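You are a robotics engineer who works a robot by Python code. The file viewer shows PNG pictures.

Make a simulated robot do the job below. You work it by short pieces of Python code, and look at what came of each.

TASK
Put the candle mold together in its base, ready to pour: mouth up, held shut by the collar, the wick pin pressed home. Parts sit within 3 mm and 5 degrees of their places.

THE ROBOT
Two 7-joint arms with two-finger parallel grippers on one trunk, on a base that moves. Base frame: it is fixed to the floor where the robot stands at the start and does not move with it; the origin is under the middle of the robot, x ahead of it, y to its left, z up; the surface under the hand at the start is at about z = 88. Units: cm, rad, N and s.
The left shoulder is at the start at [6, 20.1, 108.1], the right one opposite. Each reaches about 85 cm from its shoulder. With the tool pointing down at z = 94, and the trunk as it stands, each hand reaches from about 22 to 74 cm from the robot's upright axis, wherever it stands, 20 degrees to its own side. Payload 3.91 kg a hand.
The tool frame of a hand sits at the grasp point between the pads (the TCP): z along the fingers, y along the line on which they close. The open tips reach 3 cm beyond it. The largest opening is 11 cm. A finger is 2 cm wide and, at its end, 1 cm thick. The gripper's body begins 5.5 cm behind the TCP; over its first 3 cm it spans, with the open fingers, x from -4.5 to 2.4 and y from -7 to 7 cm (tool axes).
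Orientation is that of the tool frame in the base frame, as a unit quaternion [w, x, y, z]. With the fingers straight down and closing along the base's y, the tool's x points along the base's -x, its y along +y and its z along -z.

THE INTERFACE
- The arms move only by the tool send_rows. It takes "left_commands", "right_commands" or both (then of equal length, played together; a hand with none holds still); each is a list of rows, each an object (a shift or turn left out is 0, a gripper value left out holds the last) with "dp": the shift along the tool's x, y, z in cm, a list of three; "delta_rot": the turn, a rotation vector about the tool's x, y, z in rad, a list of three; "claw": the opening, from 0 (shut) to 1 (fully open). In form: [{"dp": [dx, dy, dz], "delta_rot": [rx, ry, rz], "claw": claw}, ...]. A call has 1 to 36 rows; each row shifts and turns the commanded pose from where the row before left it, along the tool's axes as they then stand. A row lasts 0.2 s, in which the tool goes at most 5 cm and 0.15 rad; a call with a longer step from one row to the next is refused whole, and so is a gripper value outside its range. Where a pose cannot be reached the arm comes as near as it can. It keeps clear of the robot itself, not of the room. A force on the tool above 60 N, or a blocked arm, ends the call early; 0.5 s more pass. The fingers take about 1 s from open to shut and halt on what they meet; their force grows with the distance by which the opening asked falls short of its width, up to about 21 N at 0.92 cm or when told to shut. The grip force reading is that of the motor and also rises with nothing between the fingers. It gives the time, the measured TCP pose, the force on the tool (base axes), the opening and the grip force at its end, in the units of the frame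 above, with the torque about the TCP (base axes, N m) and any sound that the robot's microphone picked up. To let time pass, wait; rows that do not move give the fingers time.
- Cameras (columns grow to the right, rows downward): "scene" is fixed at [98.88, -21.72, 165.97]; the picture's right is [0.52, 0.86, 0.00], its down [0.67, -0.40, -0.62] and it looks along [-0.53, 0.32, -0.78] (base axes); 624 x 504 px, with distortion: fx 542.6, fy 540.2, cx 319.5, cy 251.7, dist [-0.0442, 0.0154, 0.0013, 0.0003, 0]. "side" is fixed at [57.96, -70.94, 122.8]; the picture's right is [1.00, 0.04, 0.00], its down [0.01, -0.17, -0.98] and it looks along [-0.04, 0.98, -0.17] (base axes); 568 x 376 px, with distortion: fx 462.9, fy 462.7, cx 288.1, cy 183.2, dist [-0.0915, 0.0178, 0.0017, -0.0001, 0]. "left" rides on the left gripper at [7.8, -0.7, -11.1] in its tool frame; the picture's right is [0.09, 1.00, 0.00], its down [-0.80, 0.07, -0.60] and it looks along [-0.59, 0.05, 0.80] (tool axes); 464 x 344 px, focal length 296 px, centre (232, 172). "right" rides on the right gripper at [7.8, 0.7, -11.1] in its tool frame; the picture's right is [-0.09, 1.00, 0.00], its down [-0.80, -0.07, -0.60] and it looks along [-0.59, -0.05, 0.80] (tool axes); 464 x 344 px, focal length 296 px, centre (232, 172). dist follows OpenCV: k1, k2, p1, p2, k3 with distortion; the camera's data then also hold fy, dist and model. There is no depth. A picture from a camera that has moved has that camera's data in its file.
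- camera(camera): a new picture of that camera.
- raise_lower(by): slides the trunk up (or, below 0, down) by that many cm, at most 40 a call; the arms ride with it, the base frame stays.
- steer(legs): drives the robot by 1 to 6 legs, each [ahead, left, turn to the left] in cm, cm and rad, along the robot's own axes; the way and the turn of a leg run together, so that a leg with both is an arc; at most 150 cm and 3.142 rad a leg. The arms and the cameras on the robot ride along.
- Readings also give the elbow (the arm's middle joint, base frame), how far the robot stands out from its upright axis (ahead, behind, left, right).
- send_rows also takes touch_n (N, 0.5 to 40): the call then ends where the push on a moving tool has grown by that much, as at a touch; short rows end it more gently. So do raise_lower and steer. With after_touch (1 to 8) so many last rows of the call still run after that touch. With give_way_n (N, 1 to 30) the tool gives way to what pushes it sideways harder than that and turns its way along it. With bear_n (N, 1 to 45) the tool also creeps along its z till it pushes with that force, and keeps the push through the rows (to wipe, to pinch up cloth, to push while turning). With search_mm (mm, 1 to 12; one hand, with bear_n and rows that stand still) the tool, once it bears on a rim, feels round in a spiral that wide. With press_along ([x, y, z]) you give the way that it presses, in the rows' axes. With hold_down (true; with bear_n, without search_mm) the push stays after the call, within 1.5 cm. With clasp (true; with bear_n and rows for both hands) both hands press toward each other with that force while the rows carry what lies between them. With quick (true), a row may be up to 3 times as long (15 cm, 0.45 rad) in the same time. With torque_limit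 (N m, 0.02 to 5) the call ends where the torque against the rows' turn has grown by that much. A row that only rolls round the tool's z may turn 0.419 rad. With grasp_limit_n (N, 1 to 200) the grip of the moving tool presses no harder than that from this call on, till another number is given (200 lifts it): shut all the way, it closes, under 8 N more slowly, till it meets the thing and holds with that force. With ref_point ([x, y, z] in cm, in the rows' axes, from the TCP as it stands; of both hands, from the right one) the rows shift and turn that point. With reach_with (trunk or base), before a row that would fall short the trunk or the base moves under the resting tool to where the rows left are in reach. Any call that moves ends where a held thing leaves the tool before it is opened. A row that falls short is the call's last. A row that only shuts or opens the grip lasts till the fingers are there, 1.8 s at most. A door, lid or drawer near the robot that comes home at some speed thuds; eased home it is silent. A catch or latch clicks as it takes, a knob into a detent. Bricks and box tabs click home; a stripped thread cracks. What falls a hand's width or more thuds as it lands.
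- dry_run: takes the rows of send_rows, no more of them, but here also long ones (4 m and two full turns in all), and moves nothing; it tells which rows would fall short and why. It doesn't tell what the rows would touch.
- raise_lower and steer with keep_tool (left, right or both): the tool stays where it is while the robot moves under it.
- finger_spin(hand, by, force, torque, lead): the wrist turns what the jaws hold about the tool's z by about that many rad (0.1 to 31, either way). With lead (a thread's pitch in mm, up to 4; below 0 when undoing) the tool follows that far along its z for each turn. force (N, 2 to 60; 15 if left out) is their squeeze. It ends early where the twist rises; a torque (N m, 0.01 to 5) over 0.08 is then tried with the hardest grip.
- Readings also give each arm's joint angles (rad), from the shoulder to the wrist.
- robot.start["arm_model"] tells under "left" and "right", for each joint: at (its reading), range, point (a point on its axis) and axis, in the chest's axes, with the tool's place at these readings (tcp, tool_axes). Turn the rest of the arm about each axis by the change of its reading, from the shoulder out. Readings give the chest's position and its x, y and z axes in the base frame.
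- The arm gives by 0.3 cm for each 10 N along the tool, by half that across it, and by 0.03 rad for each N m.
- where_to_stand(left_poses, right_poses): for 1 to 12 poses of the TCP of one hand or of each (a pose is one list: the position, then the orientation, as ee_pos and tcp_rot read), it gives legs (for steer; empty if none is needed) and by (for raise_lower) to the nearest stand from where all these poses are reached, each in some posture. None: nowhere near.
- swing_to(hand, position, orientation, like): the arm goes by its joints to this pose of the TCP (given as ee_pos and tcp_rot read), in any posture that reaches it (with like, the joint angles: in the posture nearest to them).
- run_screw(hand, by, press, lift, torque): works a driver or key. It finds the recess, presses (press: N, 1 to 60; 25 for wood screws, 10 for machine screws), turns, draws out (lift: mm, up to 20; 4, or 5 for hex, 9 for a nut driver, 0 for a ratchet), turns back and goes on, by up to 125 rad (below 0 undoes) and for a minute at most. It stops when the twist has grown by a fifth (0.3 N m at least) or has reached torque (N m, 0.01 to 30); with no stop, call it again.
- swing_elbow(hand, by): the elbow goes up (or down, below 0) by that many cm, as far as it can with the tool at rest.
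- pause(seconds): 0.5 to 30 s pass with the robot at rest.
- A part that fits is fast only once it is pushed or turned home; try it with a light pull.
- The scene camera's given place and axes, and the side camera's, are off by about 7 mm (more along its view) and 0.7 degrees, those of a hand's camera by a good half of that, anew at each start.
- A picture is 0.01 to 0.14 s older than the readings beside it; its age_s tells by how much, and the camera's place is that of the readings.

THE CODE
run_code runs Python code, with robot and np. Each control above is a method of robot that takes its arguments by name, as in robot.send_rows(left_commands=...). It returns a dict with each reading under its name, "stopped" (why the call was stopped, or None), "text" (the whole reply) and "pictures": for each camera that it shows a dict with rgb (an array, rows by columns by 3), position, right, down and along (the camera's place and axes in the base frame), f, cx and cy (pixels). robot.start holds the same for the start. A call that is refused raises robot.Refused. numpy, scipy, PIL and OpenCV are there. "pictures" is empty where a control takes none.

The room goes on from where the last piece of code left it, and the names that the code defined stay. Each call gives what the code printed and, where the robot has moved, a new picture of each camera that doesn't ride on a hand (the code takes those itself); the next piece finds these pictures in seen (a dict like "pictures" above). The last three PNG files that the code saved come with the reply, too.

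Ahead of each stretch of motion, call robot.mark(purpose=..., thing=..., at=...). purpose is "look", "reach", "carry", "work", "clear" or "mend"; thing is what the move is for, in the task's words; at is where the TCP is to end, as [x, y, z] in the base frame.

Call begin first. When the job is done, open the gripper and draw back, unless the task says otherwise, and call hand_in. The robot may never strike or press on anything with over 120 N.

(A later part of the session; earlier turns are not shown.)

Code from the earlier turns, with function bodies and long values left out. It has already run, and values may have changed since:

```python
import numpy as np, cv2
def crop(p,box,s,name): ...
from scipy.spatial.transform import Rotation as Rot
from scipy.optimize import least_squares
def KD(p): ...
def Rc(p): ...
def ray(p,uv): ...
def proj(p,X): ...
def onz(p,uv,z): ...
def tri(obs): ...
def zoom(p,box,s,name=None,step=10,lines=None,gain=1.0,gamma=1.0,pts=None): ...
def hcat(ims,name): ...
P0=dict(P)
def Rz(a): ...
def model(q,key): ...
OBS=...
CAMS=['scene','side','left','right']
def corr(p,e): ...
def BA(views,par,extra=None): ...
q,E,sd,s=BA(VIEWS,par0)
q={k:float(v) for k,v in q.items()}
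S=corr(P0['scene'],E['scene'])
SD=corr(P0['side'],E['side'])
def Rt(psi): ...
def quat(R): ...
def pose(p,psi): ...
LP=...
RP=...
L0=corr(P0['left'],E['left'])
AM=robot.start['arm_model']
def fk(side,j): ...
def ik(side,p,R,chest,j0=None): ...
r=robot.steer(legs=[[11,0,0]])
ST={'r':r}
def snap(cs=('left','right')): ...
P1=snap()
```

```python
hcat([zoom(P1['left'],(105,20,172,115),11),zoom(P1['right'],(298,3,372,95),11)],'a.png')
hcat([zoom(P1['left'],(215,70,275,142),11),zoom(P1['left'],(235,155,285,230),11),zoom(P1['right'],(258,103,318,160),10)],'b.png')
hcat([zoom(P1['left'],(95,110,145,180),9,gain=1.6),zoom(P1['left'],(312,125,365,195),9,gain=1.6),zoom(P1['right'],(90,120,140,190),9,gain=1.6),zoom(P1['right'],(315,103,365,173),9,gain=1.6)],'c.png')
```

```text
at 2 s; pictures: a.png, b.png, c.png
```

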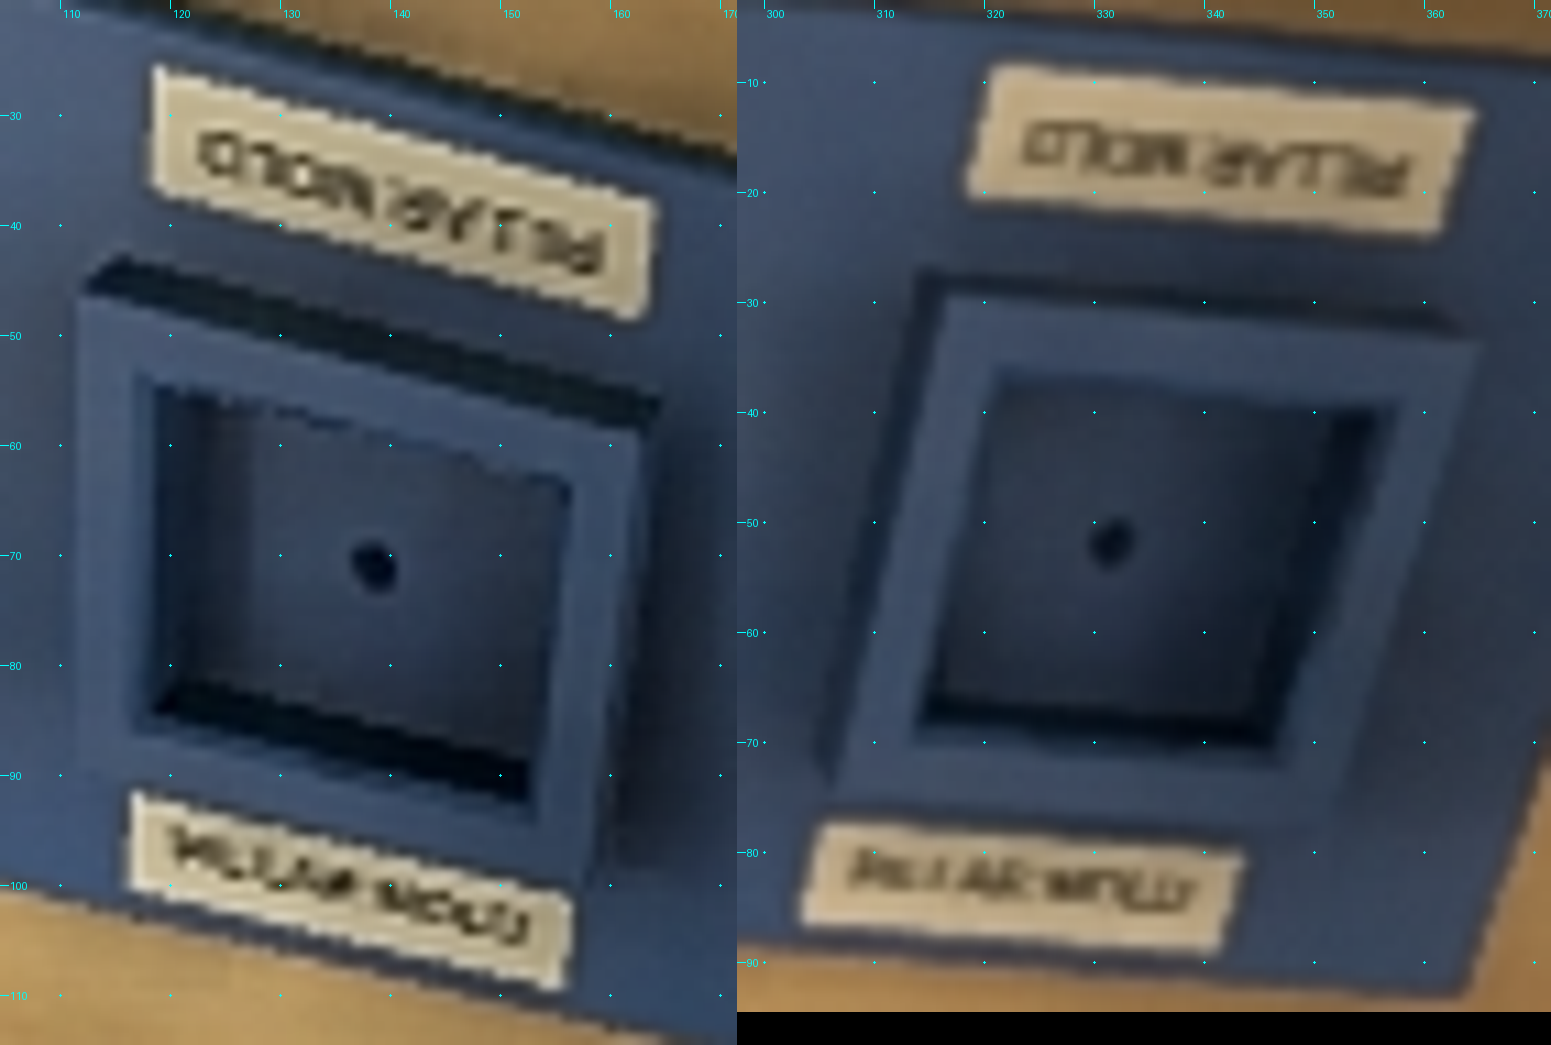

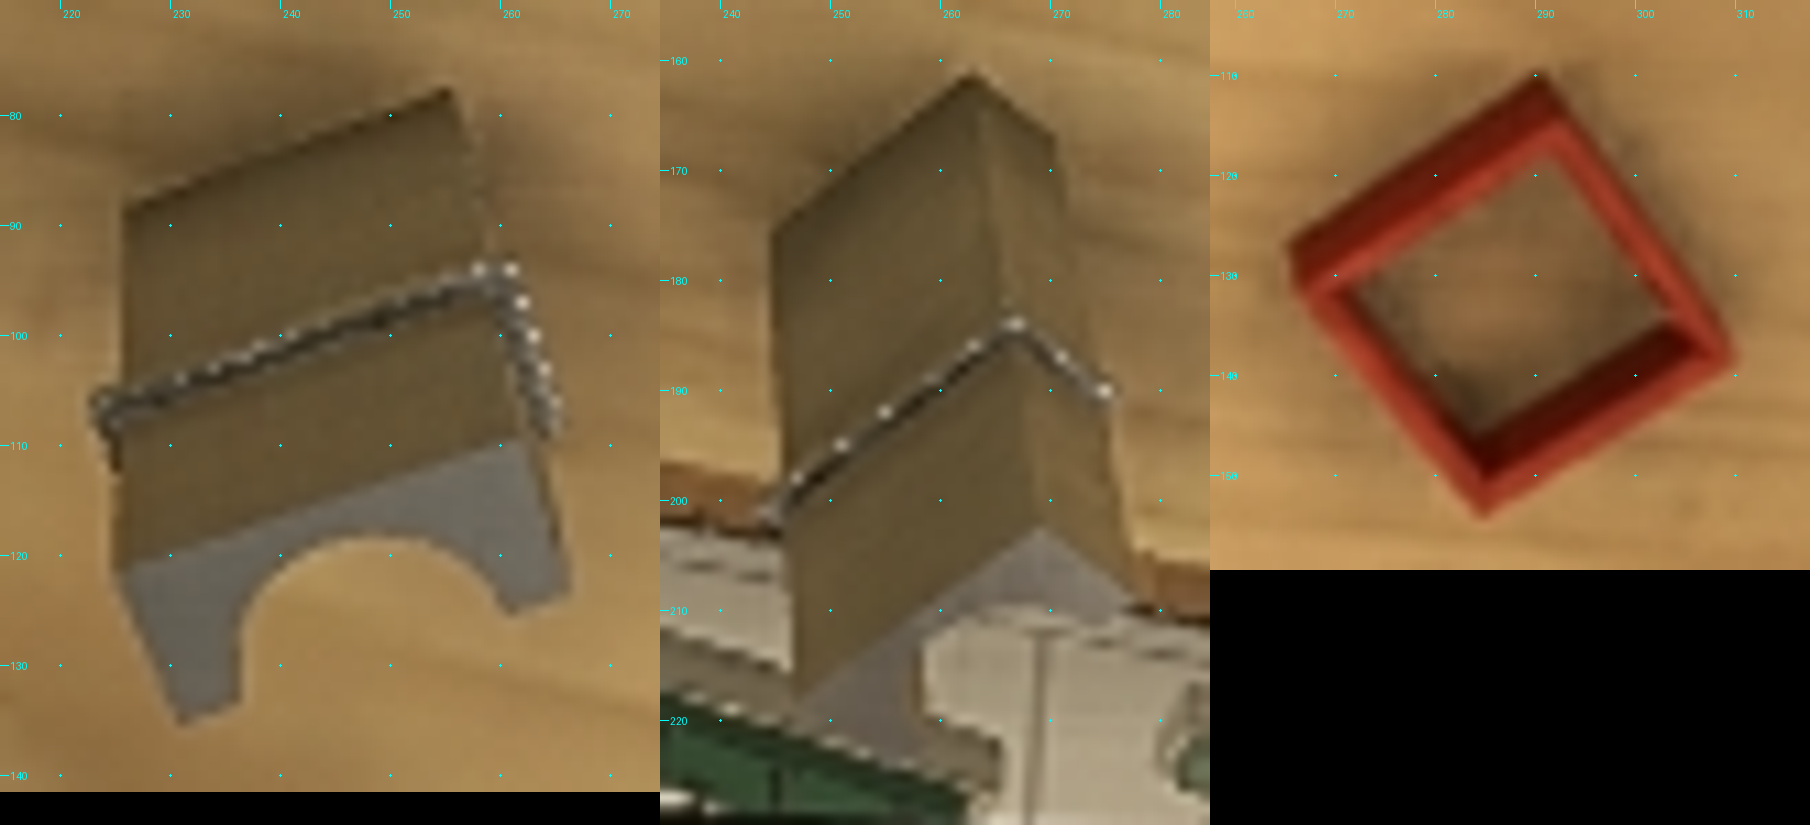

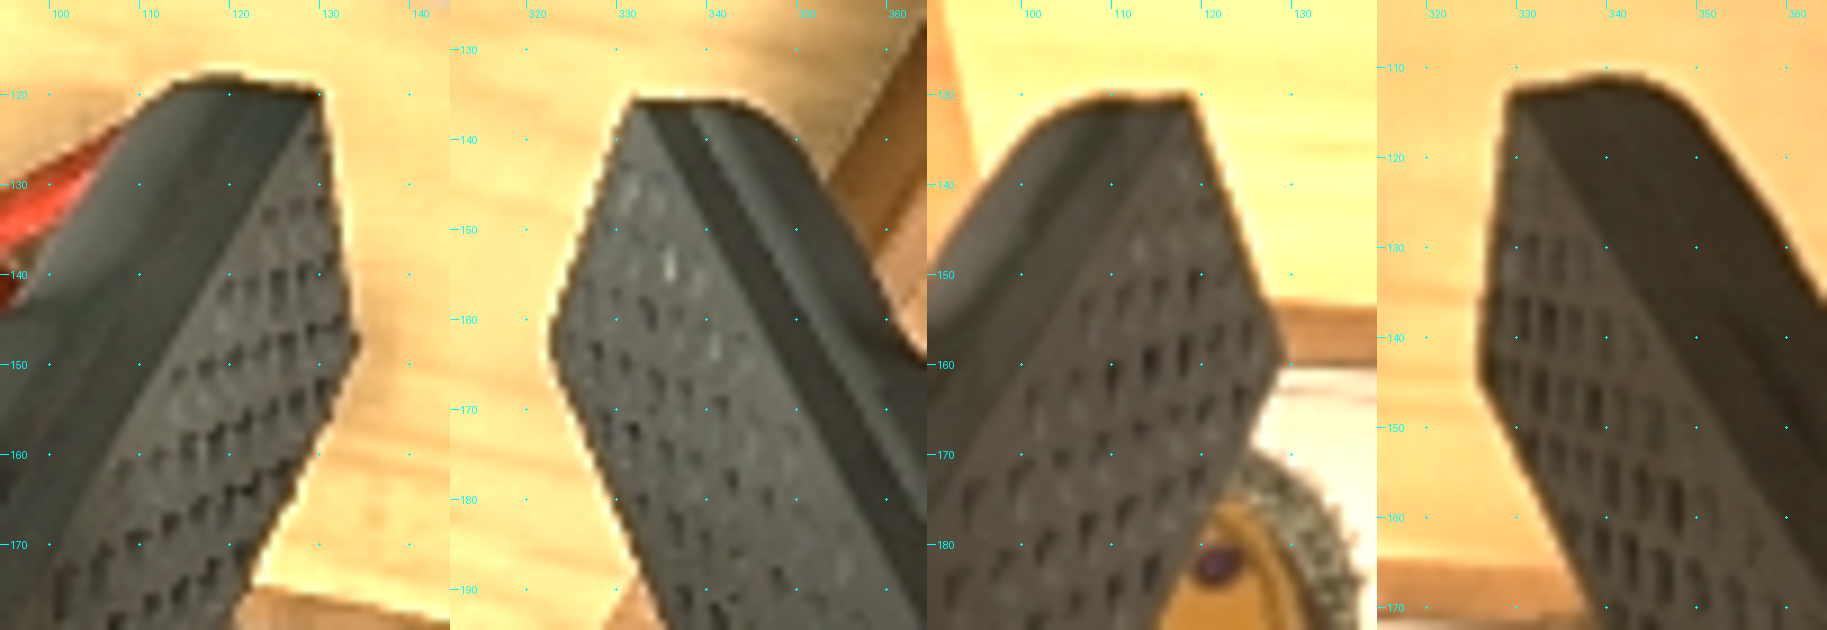

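```python
def qR(w): return Rot.from_quat([w[1],w[2],w[3],w[0]]).as_matrix()
for c in('left','right'):
    P0[c]['tcp']=np.array(robot.start[c+'_ee_pos']);P0[c]['rot']=np.array(robot.start[c+'_tcp_rot'])
CT={}
for c in('left','right'):
    for p in (P0[c],P1[c]):
        R=qR(p['rot']);print(c,np.round(R.T@(p['position']-p['tcp']),3),np.round(Rc(p)@R,4).tolist())
    ps=np.mean([qR(p['rot']).T@(p['position']-p['tcp']) for p in (P0[c],P1[c])],0)
    M=np.mean([Rc(p)@qR(p['rot']) for p in (P0[c],P1[c])],0)
    CT[c]=dict(position=ps,right=M[0],down=M[1],along=M[2],f=P0[c]['f'],cx=232.,cy=172.)
for c in('left','right'):
    for uv in {'left':[(130.4,119.4),(134.2,148.3),(331.7,135.2),(322.3,163.3)],'right':[(119,129.6),(129.4,159.3),(328.8,112.6),(325.6,144.5)]}[c]:
        print(c,np.round(onz(CT[c],uv,3),2),np.round(onz(corr(CT[c],E[c]),uv,3),2))
```

```text
left [  7.962  -0.58  -10.994] [[0.0882, 0.9961, 0.0005], [-0.8009, 0.0712, -0.5946], [-0.5923, 0.052, 0.804]]
left [  7.622  -0.55  -11.045] [[0.0876, 0.9962, -0.0005], [-0.8012, 0.0701, -0.5943], [-0.5919, 0.0525, 0.8043]]
right [  7.63    0.697 -11.301] [[-0.0891, 0.996, -0.0028], [-0.8018, -0.0734, -0.5931], [-0.5909, -0.0506, 0.8051]]
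right [  7.75    0.617 -11.351] [[-0.0869, 0.9962, -0.0021], [-0.8022, -0.0713, -0.5929], [-0.5908, -0.0499, 0.8053]]
left [ 0.4  -5.22  3.  ] [ 0.36 -5.57  3.  ]
left [-1.38 -5.22  3.  ] [-1.49 -5.57  3.  ]
left [0.4  5.49 3.  ] [0.34 5.57 3.  ]
left [-1.45  5.48  3.  ] [-1.6   5.57  3.  ]
right [ 0.58 -6.1   3.  ] [ 0.58 -5.67  3.  ]
right [-1.37 -6.11  3.  ] [-1.35 -5.67  3.  ]
right [0.57 5.16 3.  ] [0.54 5.46 3.  ]
right [-1.38  5.18  3.  ] [-1.39  5.49  3.  ]
at 2 s; pictures: none, as the robot has not moved
```

```python
for c in('left','right'):
    print(c,'cam shift',P1[c]['position']-P0[c]['position'],'tcp shift',P1[c]['tcp']-P0[c]['tcp'])
    print(P1[c]['position'],P1[c]['right'],P1[c]['down'],P1[c]['along'])
    for r in (robot.start,ST['r']):
        a,b=fk(c,r[c+'_joint angles']);print('  fk',np.round(np.array(r['chest position'])+np.array(r['chest axes']).T@a,2),r[c+'_ee_pos'])
r=robot.camera(camera='left');print(r['pictures']['left']['position'],[k for k in r]);print(np.abs(r['pictures']['left']['rgb'].astype(int)-P1['left']['rgb']).mean())
```

```text
left cam shift [11.34 -0.1   0.09] tcp shift [11.   -0.13  0.04]
[ 44.92  15.61 132.55] [-8.760e-02  9.961e-01  7.000e-04] [0.8024 0.0701 0.5926] [ 0.5904  0.0525 -0.8055]
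  fk [ 41.38  16.37 121.55] [41.52, 16.29, 121.45]
  fk [ 52.44  16.37 121.57] [52.52, 16.16, 121.49]
right cam shift [ 1.113e+01 -1.000e-02  1.600e-01] tcp shift [11.25  0.07  0.11]
[ 46.45 -10.65 135.62] [8.690e-02 9.962e-01 1.000e-04] [ 0.8021 -0.0701  0.593 ] [ 0.5907 -0.0515 -0.8052]
  fk [ 42.92 -11.32 124.37] [42.95, -11.36, 124.16]
  fk [ 53.98 -11.28 124.37] [54.2, -11.29, 124.27]
[ 44.92  15.61 132.55] ['stopped', 'text', 'taken', 'pictures']
7.940805850708367
at 2 s; pictures: none, as the robot has not moved
```

```python
from scipy.spatial.transform import Slerp
from scipy.interpolate import CubicSpline, PchipInterpolator
# nominal mounts
for c,sg in(('left',-1),('right',1)):
    al=np.array([-0.5912,-sg*0.0517,0.8049]);ri=np.array([-sg*0.0872,0.9962,0]);ri-=al*(ri@al);ri/=np.linalg.norm(ri)
    CT[c]=dict(position=np.array([7.8,sg*0.7,-11.1]),right=ri,down=np.cross(al,ri),along=al,f=295.9,cx=232.,cy=172.)
def fused(c,r,p=None):
    Rs=[qR(r[c+'_tcp_rot'])];a,b=fk(c,r[c+'_joint angles']);Rs.append(np.array(r['chest axes']).T@b)
    ps=[np.array(r[c+'_ee_pos'])]
    if p is not None:
        Rs.append(Rc(p).T@Rc(CT[c]))
    R=Rot.from_matrix(Rs[::2] if p is not None else Rs[:1]).mean().as_matrix()
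    if p is not None: ps.append(p['position']-R@CT[c]['position'])
    return np.mean(ps,0),R
def camat(c,pos,R,e=None,rgb=None):
    t=CT[c] if e is None else corr(CT[c],e)
    return dict(position=pos+R@t['position'],right=R@t['right'],down=R@t['down'],along=R@t['along'],f=t['f'],cx=t['cx'],cy=t['cy'],rgb=rgb)
def shot(c,n=6):
    ims=[];
    for i in range(n):
        p=robot.camera(camera=c)['pictures'][c];ims.append(p['rgb'].astype(float))
    p=dict(p);p['rgb']=np.clip(np.mean(ims,0)+.5,0,255).astype(np.uint8)
    if c in CT:
        p['T']=fused(c,ST['r'],p)
    return p
for c in CT:
    P0[c]['T']=fused(c,robot.start,P0[c]);P1[c]['T']=fused(c,ST['r'],P1[c]);print(c,P0[c]['T'][0],P1[c]['T'][0])
_m=model
def model(q,key):
    if key[0]=='ric': return np.array([q['bx'],q['by'],q['z0']])+Rz(q['ba'])@[key[1]*q['bi_u'],key[2]*q['bi_v'],q['hr']-q['cham']]
    if key[0]=='rie': return np.array([q['bx'],q['by'],q['z0']])+Rz(q['ba'])@[key[1]*(q['bi_u']+q['cw']),key[2]*(q['bi_v']+q['cw']),q['hr']]
    if key[0]=='rit': return model(q,('ric',)+key[1:])
    return _m(q,key)
O1L=[(('lab',-2,-1),(118.4,25.3)),(('lab',-2,1),(164.2,37.8)),(('lab',-1,1),(163,48.7)),(('lab',-1,-1),(118,36.6)),(('lab',1,-1),(116.3,91.3)),(('lab',1,1),(156.6,101.2)),(('lab',2,1),(155.7,109.8)),(('lab',2,-1),(116,100.3)),
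 (('hole',),(138.5,71)),(('rob',-1,-1),(115,42.6)),(('rob',-1,1),(164.6,55.9)),(('rot',-1,-1),(111.6,46.1)),(('rot',-1,1),(162.8,59)),(('ric',1,-1),(118.2,84.3)),(('ric',1,1),(152.6,92.8)),(('rie',-1,-1),(116.8,53)),(('rie',-1,1),(156.8,63.2)),(('rie',1,1),(153.3,94.6)),(('rie',1,-1),(116.7,85.8)),
 (('A',-1,-1,0),(225.6,88.6)),(('A',-1,1,0),(255.5,77.3)),(('A',-1,-1,1),(224.7,121.7)),(('A',-1,1,1),(262,109)),(('A',1,-1,1),(230.8,135.7)),(('A',1,1,1),(266.7,123.4)),
 (('B',-1,-1,0),(244.4,175.8)),(('B',-1,1,0),(262.8,160.8)),(('B',1,1,0),(270.6,167)),(('B',-1,-1,1),(246.4,218.7)),(('B',-1,1,1),(269,202.3)),(('B',1,1,1),(278,209.5))]
O1R=[(('lab',-2,-1),(320.6,8.2)),(('lab',-2,1),(364.9,12.3)),(('lab',-1,1),(361.4,24.1)),(('lab',-1,-1),(318.2,20.4)),(('lab',1,-1),(304.8,77.1)),(('lab',1,1),(343.8,79.9)),(('lab',2,1),(341.3,89)),(('lab',2,-1),(303,86.6)),
 (('hole',),(331.5,52)),(('rob',-1,-1),(314,26.8)),(('rot',-1,-1),(316.5,29.3)),(('rot',-1,1),(365.3,33.6)),(('ric',1,-1),(314,68.5)),(('ric',1,1),(346,70.7)),(('rie',-1,-1),(321,35.8)),(('rie',-1,1),(357.8,39.2)),
 (('co',0,0),(290.5,109.2)),(('co',3,0),(264.8,127)),(('co',3,1),(265.8,131.7)),(('co',2,1),(284.7,154.6)),(('co',1,1),(310.4,138.3)),(('co',0,1),(292.3,114))]
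TIP={'left':[((1,-1),(130.4,119.4)),((-1,-1),(134.2,148.3)),((1,1),(331.7,135.2)),((-1,1),(322.3,163.3))],
     'right':[((1,-1),(119,129.6)),((-1,-1),(129.4,159.3)),((1,1),(328.8,112.6)),((-1,1),(325.6,144.5))]}
TIPS={c:[(k,5.5,u) for k,u in TIP[c]] for c in TIP}
VIEWS=[(c,P0[c],OBS[c]) for c in OBS]+[('left',P1['left'],O1L),('right',P1['right'],O1R)]
def BA(views,par,extra=None,show=True):
    names=list(par); n=len(names); nv=len(views)
    def unpack(x):
        q=dict(zip(names,map(float,x[:n]))); E={c:x[n+6*i:n+6*i+6] for i,c in enumerate(CAMS)}; V=x[n+24:].reshape(nv,6); cams=[]
        for (c,p,obs),v in zip(views,V):
            cams.append(camat(c,p['T'][0]+v[:3],Rot.from_rotvec(v[3:]).as_matrix()@p['T'][1],E[c],p['rgb']) if c in CT else corr(p,E[c]))
        return q,E,V,cams
    def res(x):
        q,E,V,cams=unpack(x); r=[]
        for (c,p,obs),pc in zip(views,cams):
            X=np.array([model(q,k) for k,_ in obs]); r.append(((proj(pc,X)-np.array([u for _,u in obs]))/0.45).ravel())
        for c in CAMS:
            f=1 if c in('scene','side') else .55
            r.append(E[c]/(np.array([.4,.4,.6,.007,.007,.007])*f))
        r.append((V/np.array([.08,.08,.08,.001,.001,.001])).ravel())
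        for c in TIPS:
            X=[[k[0]*q['fw'],k[1]*(h+q['fo']),q['ft']] for k,h,u in TIPS[c]]
            r.append(((proj(corr(CT[c],E[c]),X)-np.array([u for k,h,u in TIPS[c]]))/.6).ravel())
        r.append(np.array([(q['ft']-3)/.35,q['fo']/.05]))
        r.append((x[:n]-np.array([par[k] for k in names]))/30)
        if extra: r.append(extra(q,E))
        return np.concatenate(r)
    s=least_squares(res,np.r_[[par[k] for k in names],np.zeros(24+6*nv)],loss='soft_l1',x_scale='jac')
    sd=dict(zip(names,np.sqrt(np.diag(np.linalg.inv(s.jac.T@s.jac)))))
    q,E,V,cams=unpack(s.x)
    if show:
        print(' '.join(f'{k}={v:.3f}({sd[k]:.3f})' for k,v in q.items())); print({c:np.round(e,4).tolist() for c,e in E.items()}); print('rms',np.sqrt(np.mean(s.fun**2)))
        for i,((c,p,obs),pc) in enumerate(zip(views,cams)):
            if c in CT: print(i,c,'pose corr',np.round(V[i],3))
            for k,u in obs:
                e=proj(pc,model(q,k))[0]-u
                if np.linalg.norm(e)>1.1: print('   ',i,c,k,np.round(e,1))
    return q,E,V,cams
q.update(cham=.15,cw=.15,fw=.95,ft=2.8,fo=0.)
q,E,V,CV=BA(VIEWS,q)

CMD={c:[P1[c]['T'][0].copy(),Rt(0)] for c in CT}
def rows_to(c,way,n,claw=None,ease=True,start=None):
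    """way: list of (pos,psi or R); smooth curve through them"""
    p0,R0=start or CMD[c]
    ps=np.array([p0]+[np.array(w[0],float) for w in way]);Rs=[R0]+[Rt(w[1]) if np.ndim(w[1])==0 else w[1] for w in way]
    rv=[np.zeros(3)]
    for a,b in zip(Rs[:-1],Rs[1:]): rv.append(rv[-1]+Rot.from_matrix(b@a.T).as_rotvec())
    rv=np.array(rv)
    d=np.maximum(np.linalg.norm(np.diff(ps,axis=0),axis=1),np.linalg.norm(np.diff(rv,axis=0),axis=1)*22)+1e-6
    s=np.r_[0,np.cumsum(d)]/d.sum()
    fp=PchipInterpolator(s,ps);fr=PchipInterpolator(s,rv)
    if ease:
        t=(np.arange(n)+.5)/n;v=np.minimum(1,np.minimum(t,1-t)/.22);t=np.cumsum(v)/v.sum()
    else: t=np.arange(1,n+1)/n
    t[-1]=1;rows=[];p,R=p0,R0
    for i,u in enumerate(t):
        p2=fp(u);R2=Rot.from_rotvec(fr(u)).as_matrix()@R0
        if i==n-1:R2=Rs[-1]
        row={'dp':(R.T@(p2-p)).tolist(),'delta_rot':Rot.from_matrix(R.T@R2).as_rotvec().tolist()}
        if claw is not None: row['claw']=float(claw)
        rows.append(row);p,R=p2,R2
    return rows
def integ(c,rows):
    p,R=CMD[c]
    for w in rows:
        p=p+R@np.array(w.get('dp',[0,0,0]));R=R@Rot.from_rotvec(w.get('delta_rot',[0,0,0])).as_matrix()
    return [p,R]
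def yaw(R): return np.arctan2(-R[0,1],R[1,1])
def report(c,r):
    p,R=fused(c,r)
    print(c,'t',r['time'],'pos',p,'cmd',np.round(CMD[c][0],2),'rot err',np.round(Rot.from_matrix(R@CMD[c][1].T).as_rotvec(),4),'psi %.3f'%yaw(R),'F',r[c+'_wrist_force'],'T',r[c+'_wrist_torque'],'grip',r[c+'_grip_width'],r[c+'_finger_force'],'stopped',r['stopped'])
def go(left=None,right=None,verbose=False,**kw):
    a={}
    if left:a['left_commands']=left
    if right:a['right_commands']=right
    r=robot.send_rows(**a,**kw);ST['r']=r
    for c,rows in(('left',left),('right',right)):
        if rows:
            CMD[c]=integ(c,rows)
            if r['stopped'] or 'bear_n' in kw or 'give_way_n' in kw: CMD[c]=[np.array(r[c+'_ee_pos']),CMD[c][1]]
            report(c,r)
    std=('time','left_','right_','trunk travel','robot x','stands out','chest ')
    print('\n'.join(l for l in r['text'].split('\n') if verbose or not l.startswith(std)))
    return r
def mx(rows): return max(np.linalg.norm(w['dp']) for w in rows),max(np.linalg.norm(w['delta_rot']) for w in rows)
ztop=q['z0']+q['H'];psiB=q['Ba']-np.pi
rows=rows_to('left',[((q['Bx'],q['By'],ztop+6),psiB)],21,claw=7.6/11)
print(mx(rows));print(robot.dry_run(left_commands=rows)['text'])
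```

```text
left [ 41.44276922  16.35105271 121.39999237] [ 52.61147813  16.23768094 121.46419096]
right [ 43.03418003 -11.35714316 124.25987893] [ 54.2235158  -11.32480989 124.39426271]
z0=88.715(0.271) bx=59.182(0.126) by=3.436(0.071) ba=-0.167(0.003) bi_u=2.155(0.024) bi_v=2.461(0.026) bo_u=3.099(0.022) bo_v=3.393(0.022) hp=1.203(0.045) hr=2.730(0.054) hf=1.164(0.081) l1=3.971(0.024) l2=5.443(0.026) lv=3.040(0.017) ax=60.994(0.134) ay=18.837(0.088) aa=0.451(0.007) Bx=76.612(0.181) By=23.291(0.116) Ba=0.913(0.009) W=4.780(0.031) T=2.096(0.029) H=11.015(0.058) cx=72.242(0.159) cy=-2.682(0.084) ca=0.583(0.005) co=2.940(0.022) co2=2.628(0.021) ci=2.405(0.037) ci2=2.155(0.048) ch=1.914(0.048) px=65.694(0.148) py=-18.018(0.114) ph=3.424(0.076) kx=65.469(0.145) ky=-17.725(0.109) kh=14.798(0.100) cham=0.134(0.050) cw=0.169(0.028) fw=0.943(0.017) ft=2.848(0.218) fo=-0.016(0.049)
{'scene': [-0.0318, -0.0144, -0.3023, -0.005, 0.013, 0.0118], 'side': [0.1079, 0.1503, -0.1593, -0.0019, -0.0033, 0.0034], 'left': [0.0001, -0.4962, -0.7751, 0.0119, -0.0032, 0.0005], 'right': [0.3709, -0.1009, -0.048, 0.0001, -0.0022, -0.0025]}
rms 0.5547147358816947
    1 side ('rit', 1, -1) [-1.2  0.6]
2 left pose corr [ 0.02  -0.032  0.056  0.    -0.    -0.   ]
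3 right pose corr [ 0.023  0.022  0.018  0.    -0.    -0.   ]
4 left pose corr [-0.021  0.03  -0.024  0.    -0.     0.   ]
5 right pose corr [-0.029 -0.014 -0.046 -0.     0.     0.   ]
(np.float64(1.8007123634433364), np.float64(0.13577967962859316))
every row is in reach
at 2 s; pictures: scene, side
```

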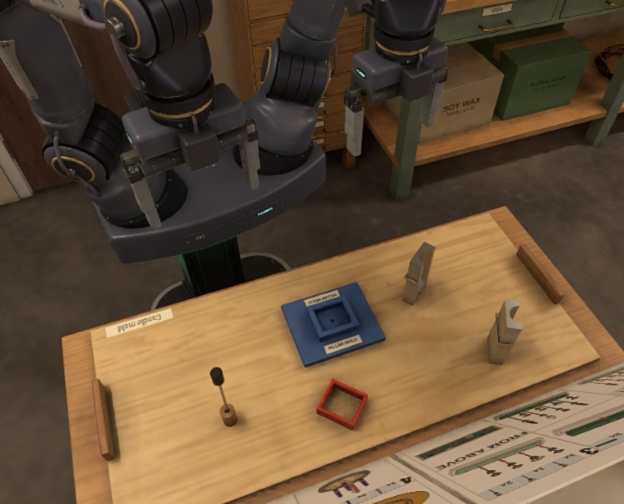

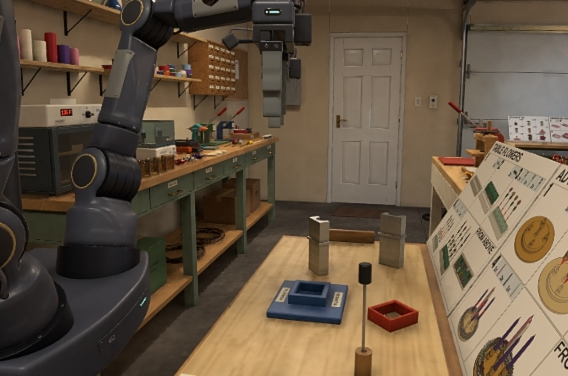

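```python
robot.mark(purpose='reach',thing='far mold half',at=[q['Bx'],q['By'],ztop-0.2])
r=go(left=rows,verbose=True)
P2=shot('left')
def boxlines(q,k):
    c=lambda a,b,h:model(q,(k,a,b,h))
    L=[[c(-1,-1,h),c(-1,1,h),c(1,1,h),c(1,-1,h),c(-1,-1,h)] for h in(0,1)]
    return L+[[c(a,b,0),c(a,b,1)] for a in(-1,1) for b in(-1,1)]
def live(c,p): return camat(c,*p['T'],E[c],p['rgb'])
zoom(live('left',P2),(0,0,464,260),4,'a.png',step=20,lines=boxlines(q,'A')+boxlines(q,'B'))
```

```text
left t 7.1 pos [ 76.53  23.31 105.8 ] cmd [ 76.61  23.29 105.73] rot err [0.     0.0045 0.0042] psi -2.224 F [-0.7, 0.3, -0.8] T [-0.02, 0.0, 0.03] grip 7.58 0.1 stopped None
time: 7.1
left_ee_pos: [76.53, 23.31, 105.8]
left_tcp_rot: [-0.001, 0.897, 0.443, -0.002]
left_wrist_force: [-0.7, 0.3, -0.8]
left_wrist_torque: [-0.02, 0.0, 0.03]
left_grip_width: 7.58
left_finger_force: 0.1
left_joint angles: [0.023, 0.99, 0.265, 0.604, -0.569, 1.611, -2.105]
left_elbow: [45.45, 26.88, 125.09]
right_ee_pos: [54.21, -11.28, 124.27]
right_tcp_rot: [0.0, 0.0, 1.0, -0.001]
right_wrist_force: [-0.3, -0.7, 0.9]
right_wrist_torque: [0.0, -0.02, 0.0]
right_grip_width: 10.99
right_finger_force: 0.1
right_joint angles: [-0.867, 0.367, -0.515, 1.248, -0.15, 1.698, 0.361]
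right_elbow: [24.87, -22.15, 140.8]
left joints allow a turn about the tool's z of: [0.873, -5.236]
trunk travel left (down, up): [-52.5, 6.5]
robot x, y, heading: [11.15, -0.38, -0.002]
stands out: [71.9, 28.7, 34.2, 29.8]
chest position: [11.33, 0.1, 108.05]
chest axes: [[1.0, 0.0, -0.0022], [0.0, 1.0, -0.0003], [0.0022, 0.0003, 1.0]]
at 7 s; pictures: scene, side, a.png
```

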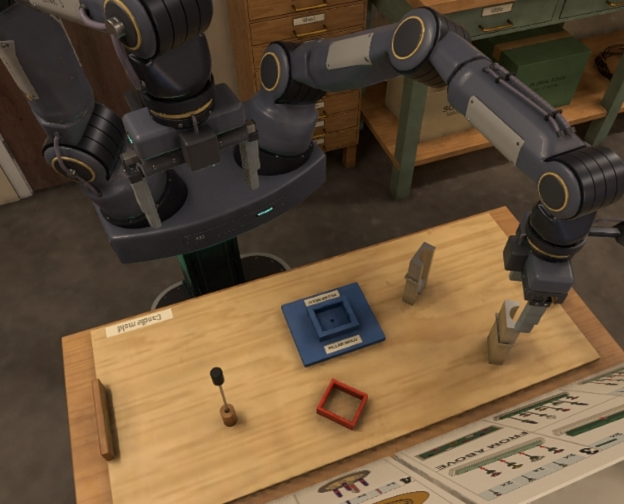

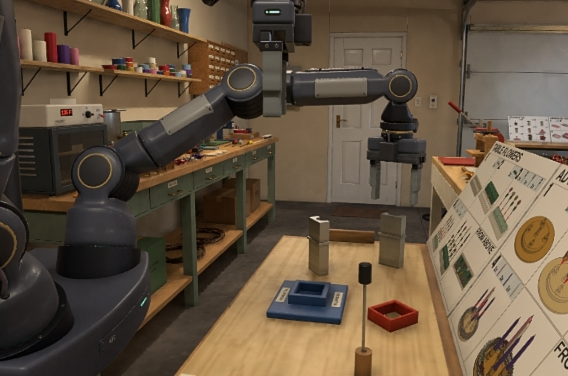

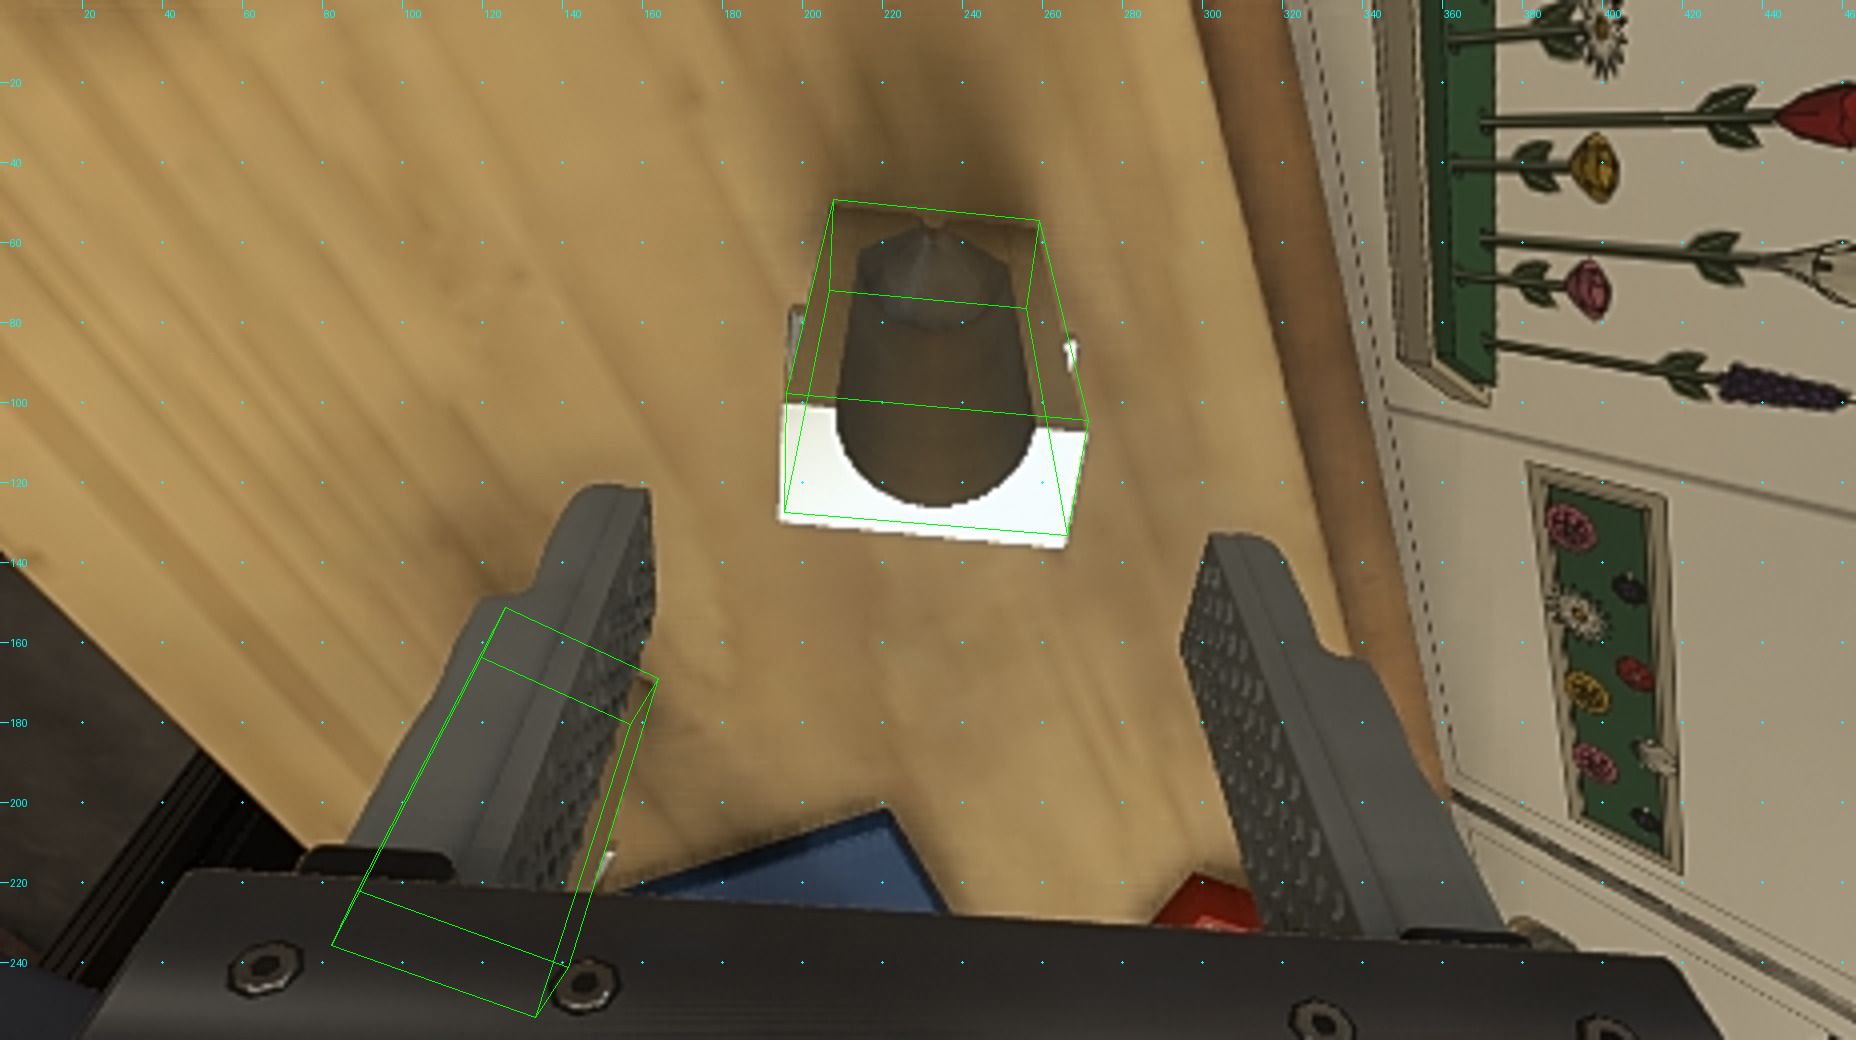

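```python
zoom(P2,(185,40,280,145),10,'a.png',gain=1.3)
hcat([zoom(P2,(135,112,180,170),10,gain=1.3),zoom(P2,(285,125,330,183),10,gain=1.3)],'b.png')
```

```text
at 7 s; pictures: a.png, b.png
```

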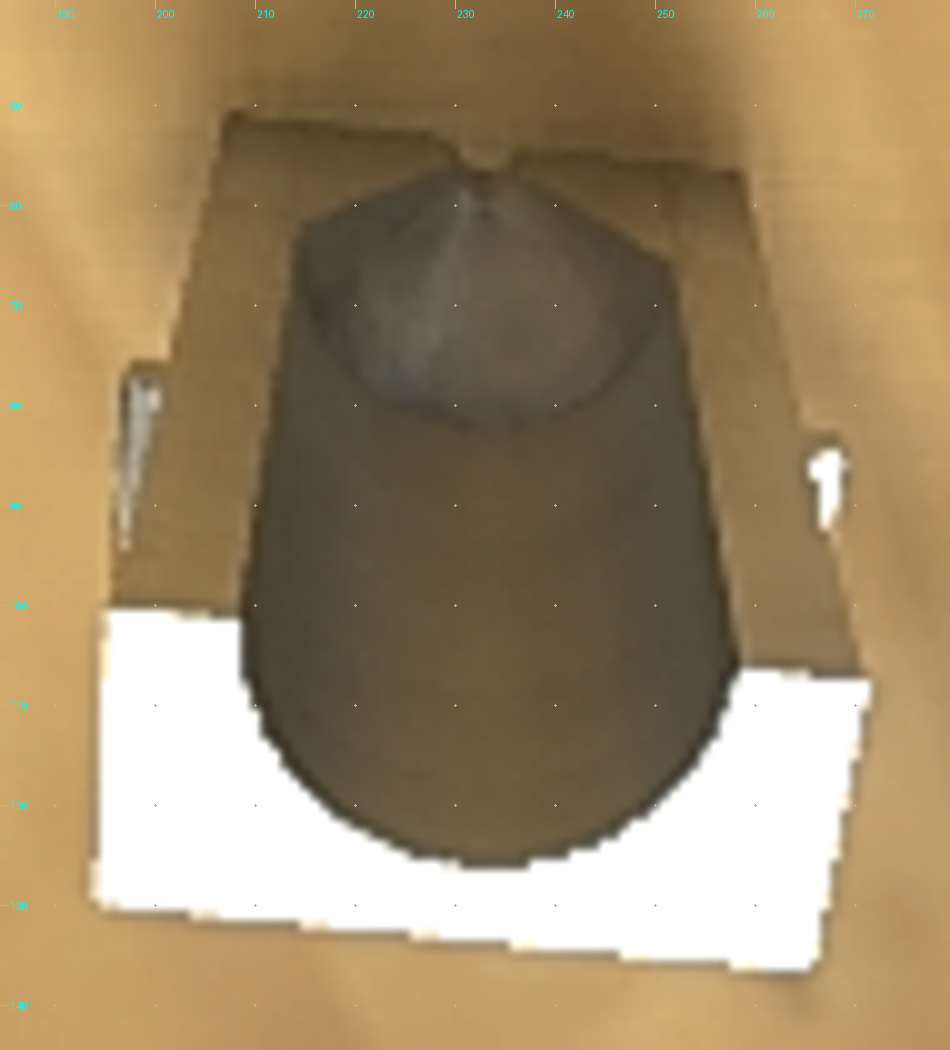

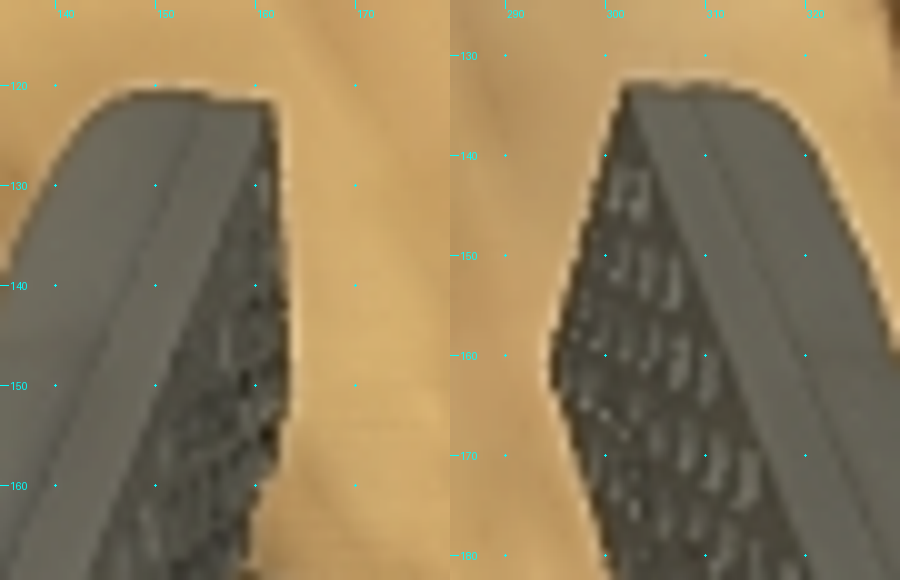

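```python
O2=[(('B',1,1,0),(207.3,50.6)),(('B',1,-1,0),(258.6,56.6)),(('B',1,1,1),(195.1,100.4)),(('B',1,-1,1),(271.2,107.5)),(('B',-1,1,1),(194,129.7)),(('B',-1,-1,1),(265.6,136.4))]
VIEWS.append(('left',P2,O2))
TIPS['left']+= [((1,-1),3.79,(161.9,121.7)),((-1,-1),3.79,(163.7,150.3)),((1,1),3.79,(301.8,133)),((-1,1),3.79,(294.2,161.3))]
q,E,V,CV=BA(VIEWS,q)
```

```text
z0=88.834(0.228) bx=59.126(0.060) by=3.447(0.056) ba=-0.167(0.002) bi_u=2.152(0.023) bi_v=2.457(0.025) bo_u=3.094(0.020) bo_v=3.388(0.020) hp=1.197(0.044) hr=2.721(0.052) hf=1.159(0.080) l1=3.965(0.021) l2=5.435(0.021) lv=3.035(0.015) ax=60.924(0.058) ay=18.825(0.058) aa=0.452(0.007) Bx=76.524(0.068) By=23.270(0.071) Ba=0.907(0.005) W=4.789(0.024) T=2.094(0.023) H=10.998(0.049) cx=72.168(0.072) cy=-2.661(0.065) ca=0.584(0.005) co=2.936(0.020) co2=2.625(0.020) ci=2.401(0.036) ci2=2.151(0.047) ch=1.908(0.047) px=65.636(0.088) py=-17.975(0.092) ph=3.411(0.073) kx=65.411(0.090) ky=-17.688(0.089) kh=14.764(0.085) cham=0.133(0.049) cw=0.168(0.028) fw=0.947(0.015) ft=2.910(0.209) fo=0.020(0.036)
{'scene': [-0.0563, -0.0533, -0.2223, -0.0056, 0.013, 0.0121], 'side': [0.0912, 0.0845, -0.0551, -0.0021, -0.0029, 0.0034], 'left': [0.0034, -0.537, -0.8026, 0.0125, -0.0033, 0.0011], 'right': [0.3629, -0.1312, -0.1028, 0.0005, -0.0028, -0.0025]}
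rms 0.5614335863011797
    1 side ('rit', 1, -1) [-1.2  0.6]
2 left pose corr [ 0.023 -0.042  0.081  0.    -0.    -0.   ]
3 right pose corr [ 0.039  0.024  0.023  0.    -0.    -0.   ]
4 left pose corr [-0.032  0.024  0.006  0.     0.     0.   ]
5 right pose corr [-0.027 -0.008 -0.041 -0.     0.     0.   ]
6 left pose corr [-0.004  0.003 -0.061 -0.    -0.     0.   ]
at 7 s; pictures: none, as the robot has not moved
```

```python
ztop=q['z0']+q['H'];psiB=q['Ba']-np.pi
rows=rows_to('left',[((q['Bx']+0.03,q['By'],ztop-0.35),psiB)],6)
rows+=[{'claw':0.0}]
r=go(left=rows)
P3=shot('left')
zoom(live('left',P3),(120,50,350,240),6,'a.png',step=20,lines=boxlines(q,'B'))
```

```text
left t 10.0 pos [76.52 23.26 99.42] cmd [76.55 23.27 99.48] rot err [-0.0035  0.0027  0.0001] psi -2.235 F [0.9, 0.3, -0.5] T [0.02, -0.03, 0.0] grip 4.8 21.3 stopped None
left joints allow a turn about the tool's z of: [1.047, -5.411]
at 10 s; pictures: scene, side, a.png
```

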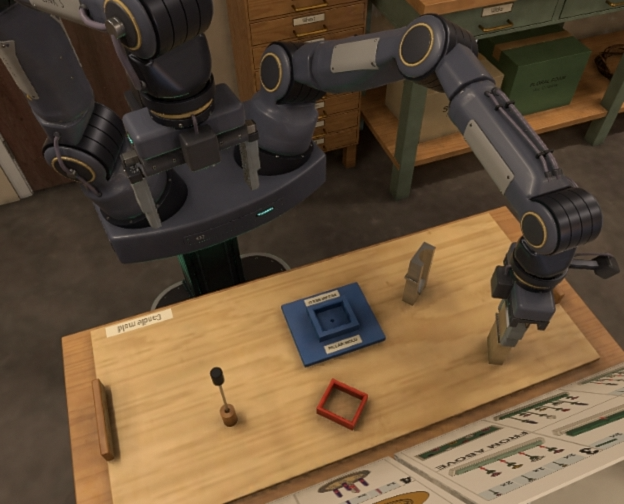

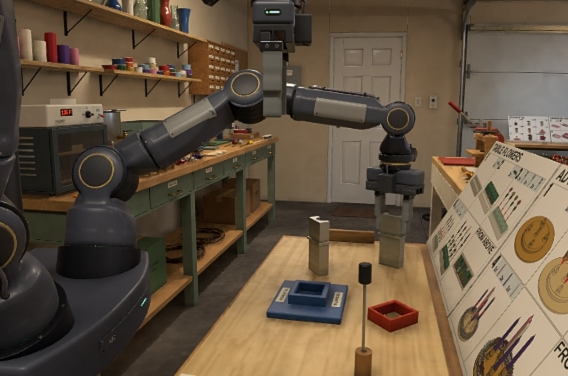

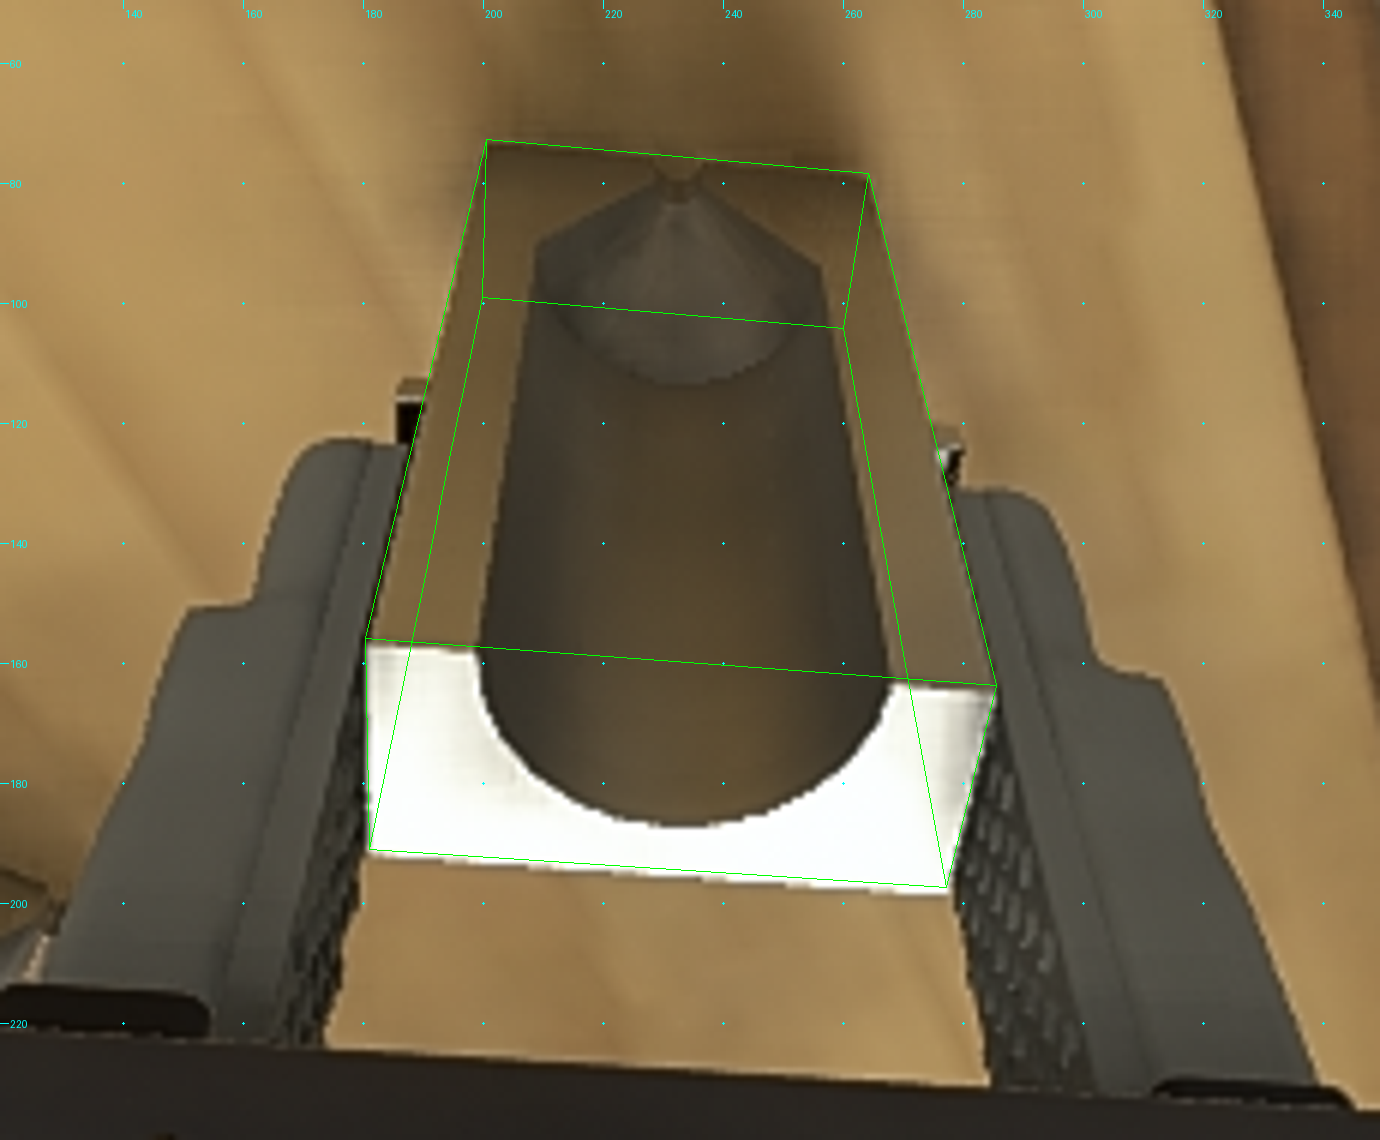

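```python
def uv2w(u,v,z): 
    p=np.array([q['bx'],q['by'],0])+Rz(q['ba'])@[u,v,0];p[2]=z;return p
zgB=CMD['left'][0][2]
tgt=uv2w(0.9,0,zgB+q['hr']+0.9)
rows=rows_to('left',[((76.3,23.0,zgB+3.0),psiB+0.03),((72,17.3,zgB+6),psiB+0.6),((62.5,6,zgB+6),q['ba']-0.25),(tgt,q['ba'])],24)
print(mx(rows));d=robot.dry_run(left_commands=rows)['text'];print(d)
if d.startswith('every row') and mx(rows)[1]<.15:
    robot.mark(purpose='carry',thing='far mold half',at=uv2w(1.05,0,zgB+q['hf']).tolist())
    r=go(left=rows)
    P4=shot('left')
    def baselines(q):
        sq=[(-1,-1),(-1,1),(1,1),(1,-1),(-1,-1)]
        return [[model(q,(k,a,b)) for a,b in sq] for k in('ric','rot','rib')]+[[model(q,('lab',a,b)) for a,b in[(-2,-1),(-2,1),(-1,1),(-1,-1),(-2,-1)]]]
    zoom(live('left',P4),(150,0,320,210),6,'a.png',step=20,lines=baselines(q))
```

```text
(np.float64(1.8337047507635618), np.float64(0.14005154588292285))
every row is in reach
left t 15.2 pos [ 59.91   3.13 104.11] cmd [ 60.01   3.3  103.1 ] rot err [ 0.0071 -0.0106 -0.0052] psi -0.172 F [1.3, -2.0, 16.2] T [0.31, -0.11, -0.14] grip 4.91 21.2 stopped None
left joints allow a turn about the tool's z of: [3.84, -3.491]
at 15 s; pictures: scene, side, a.png
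```

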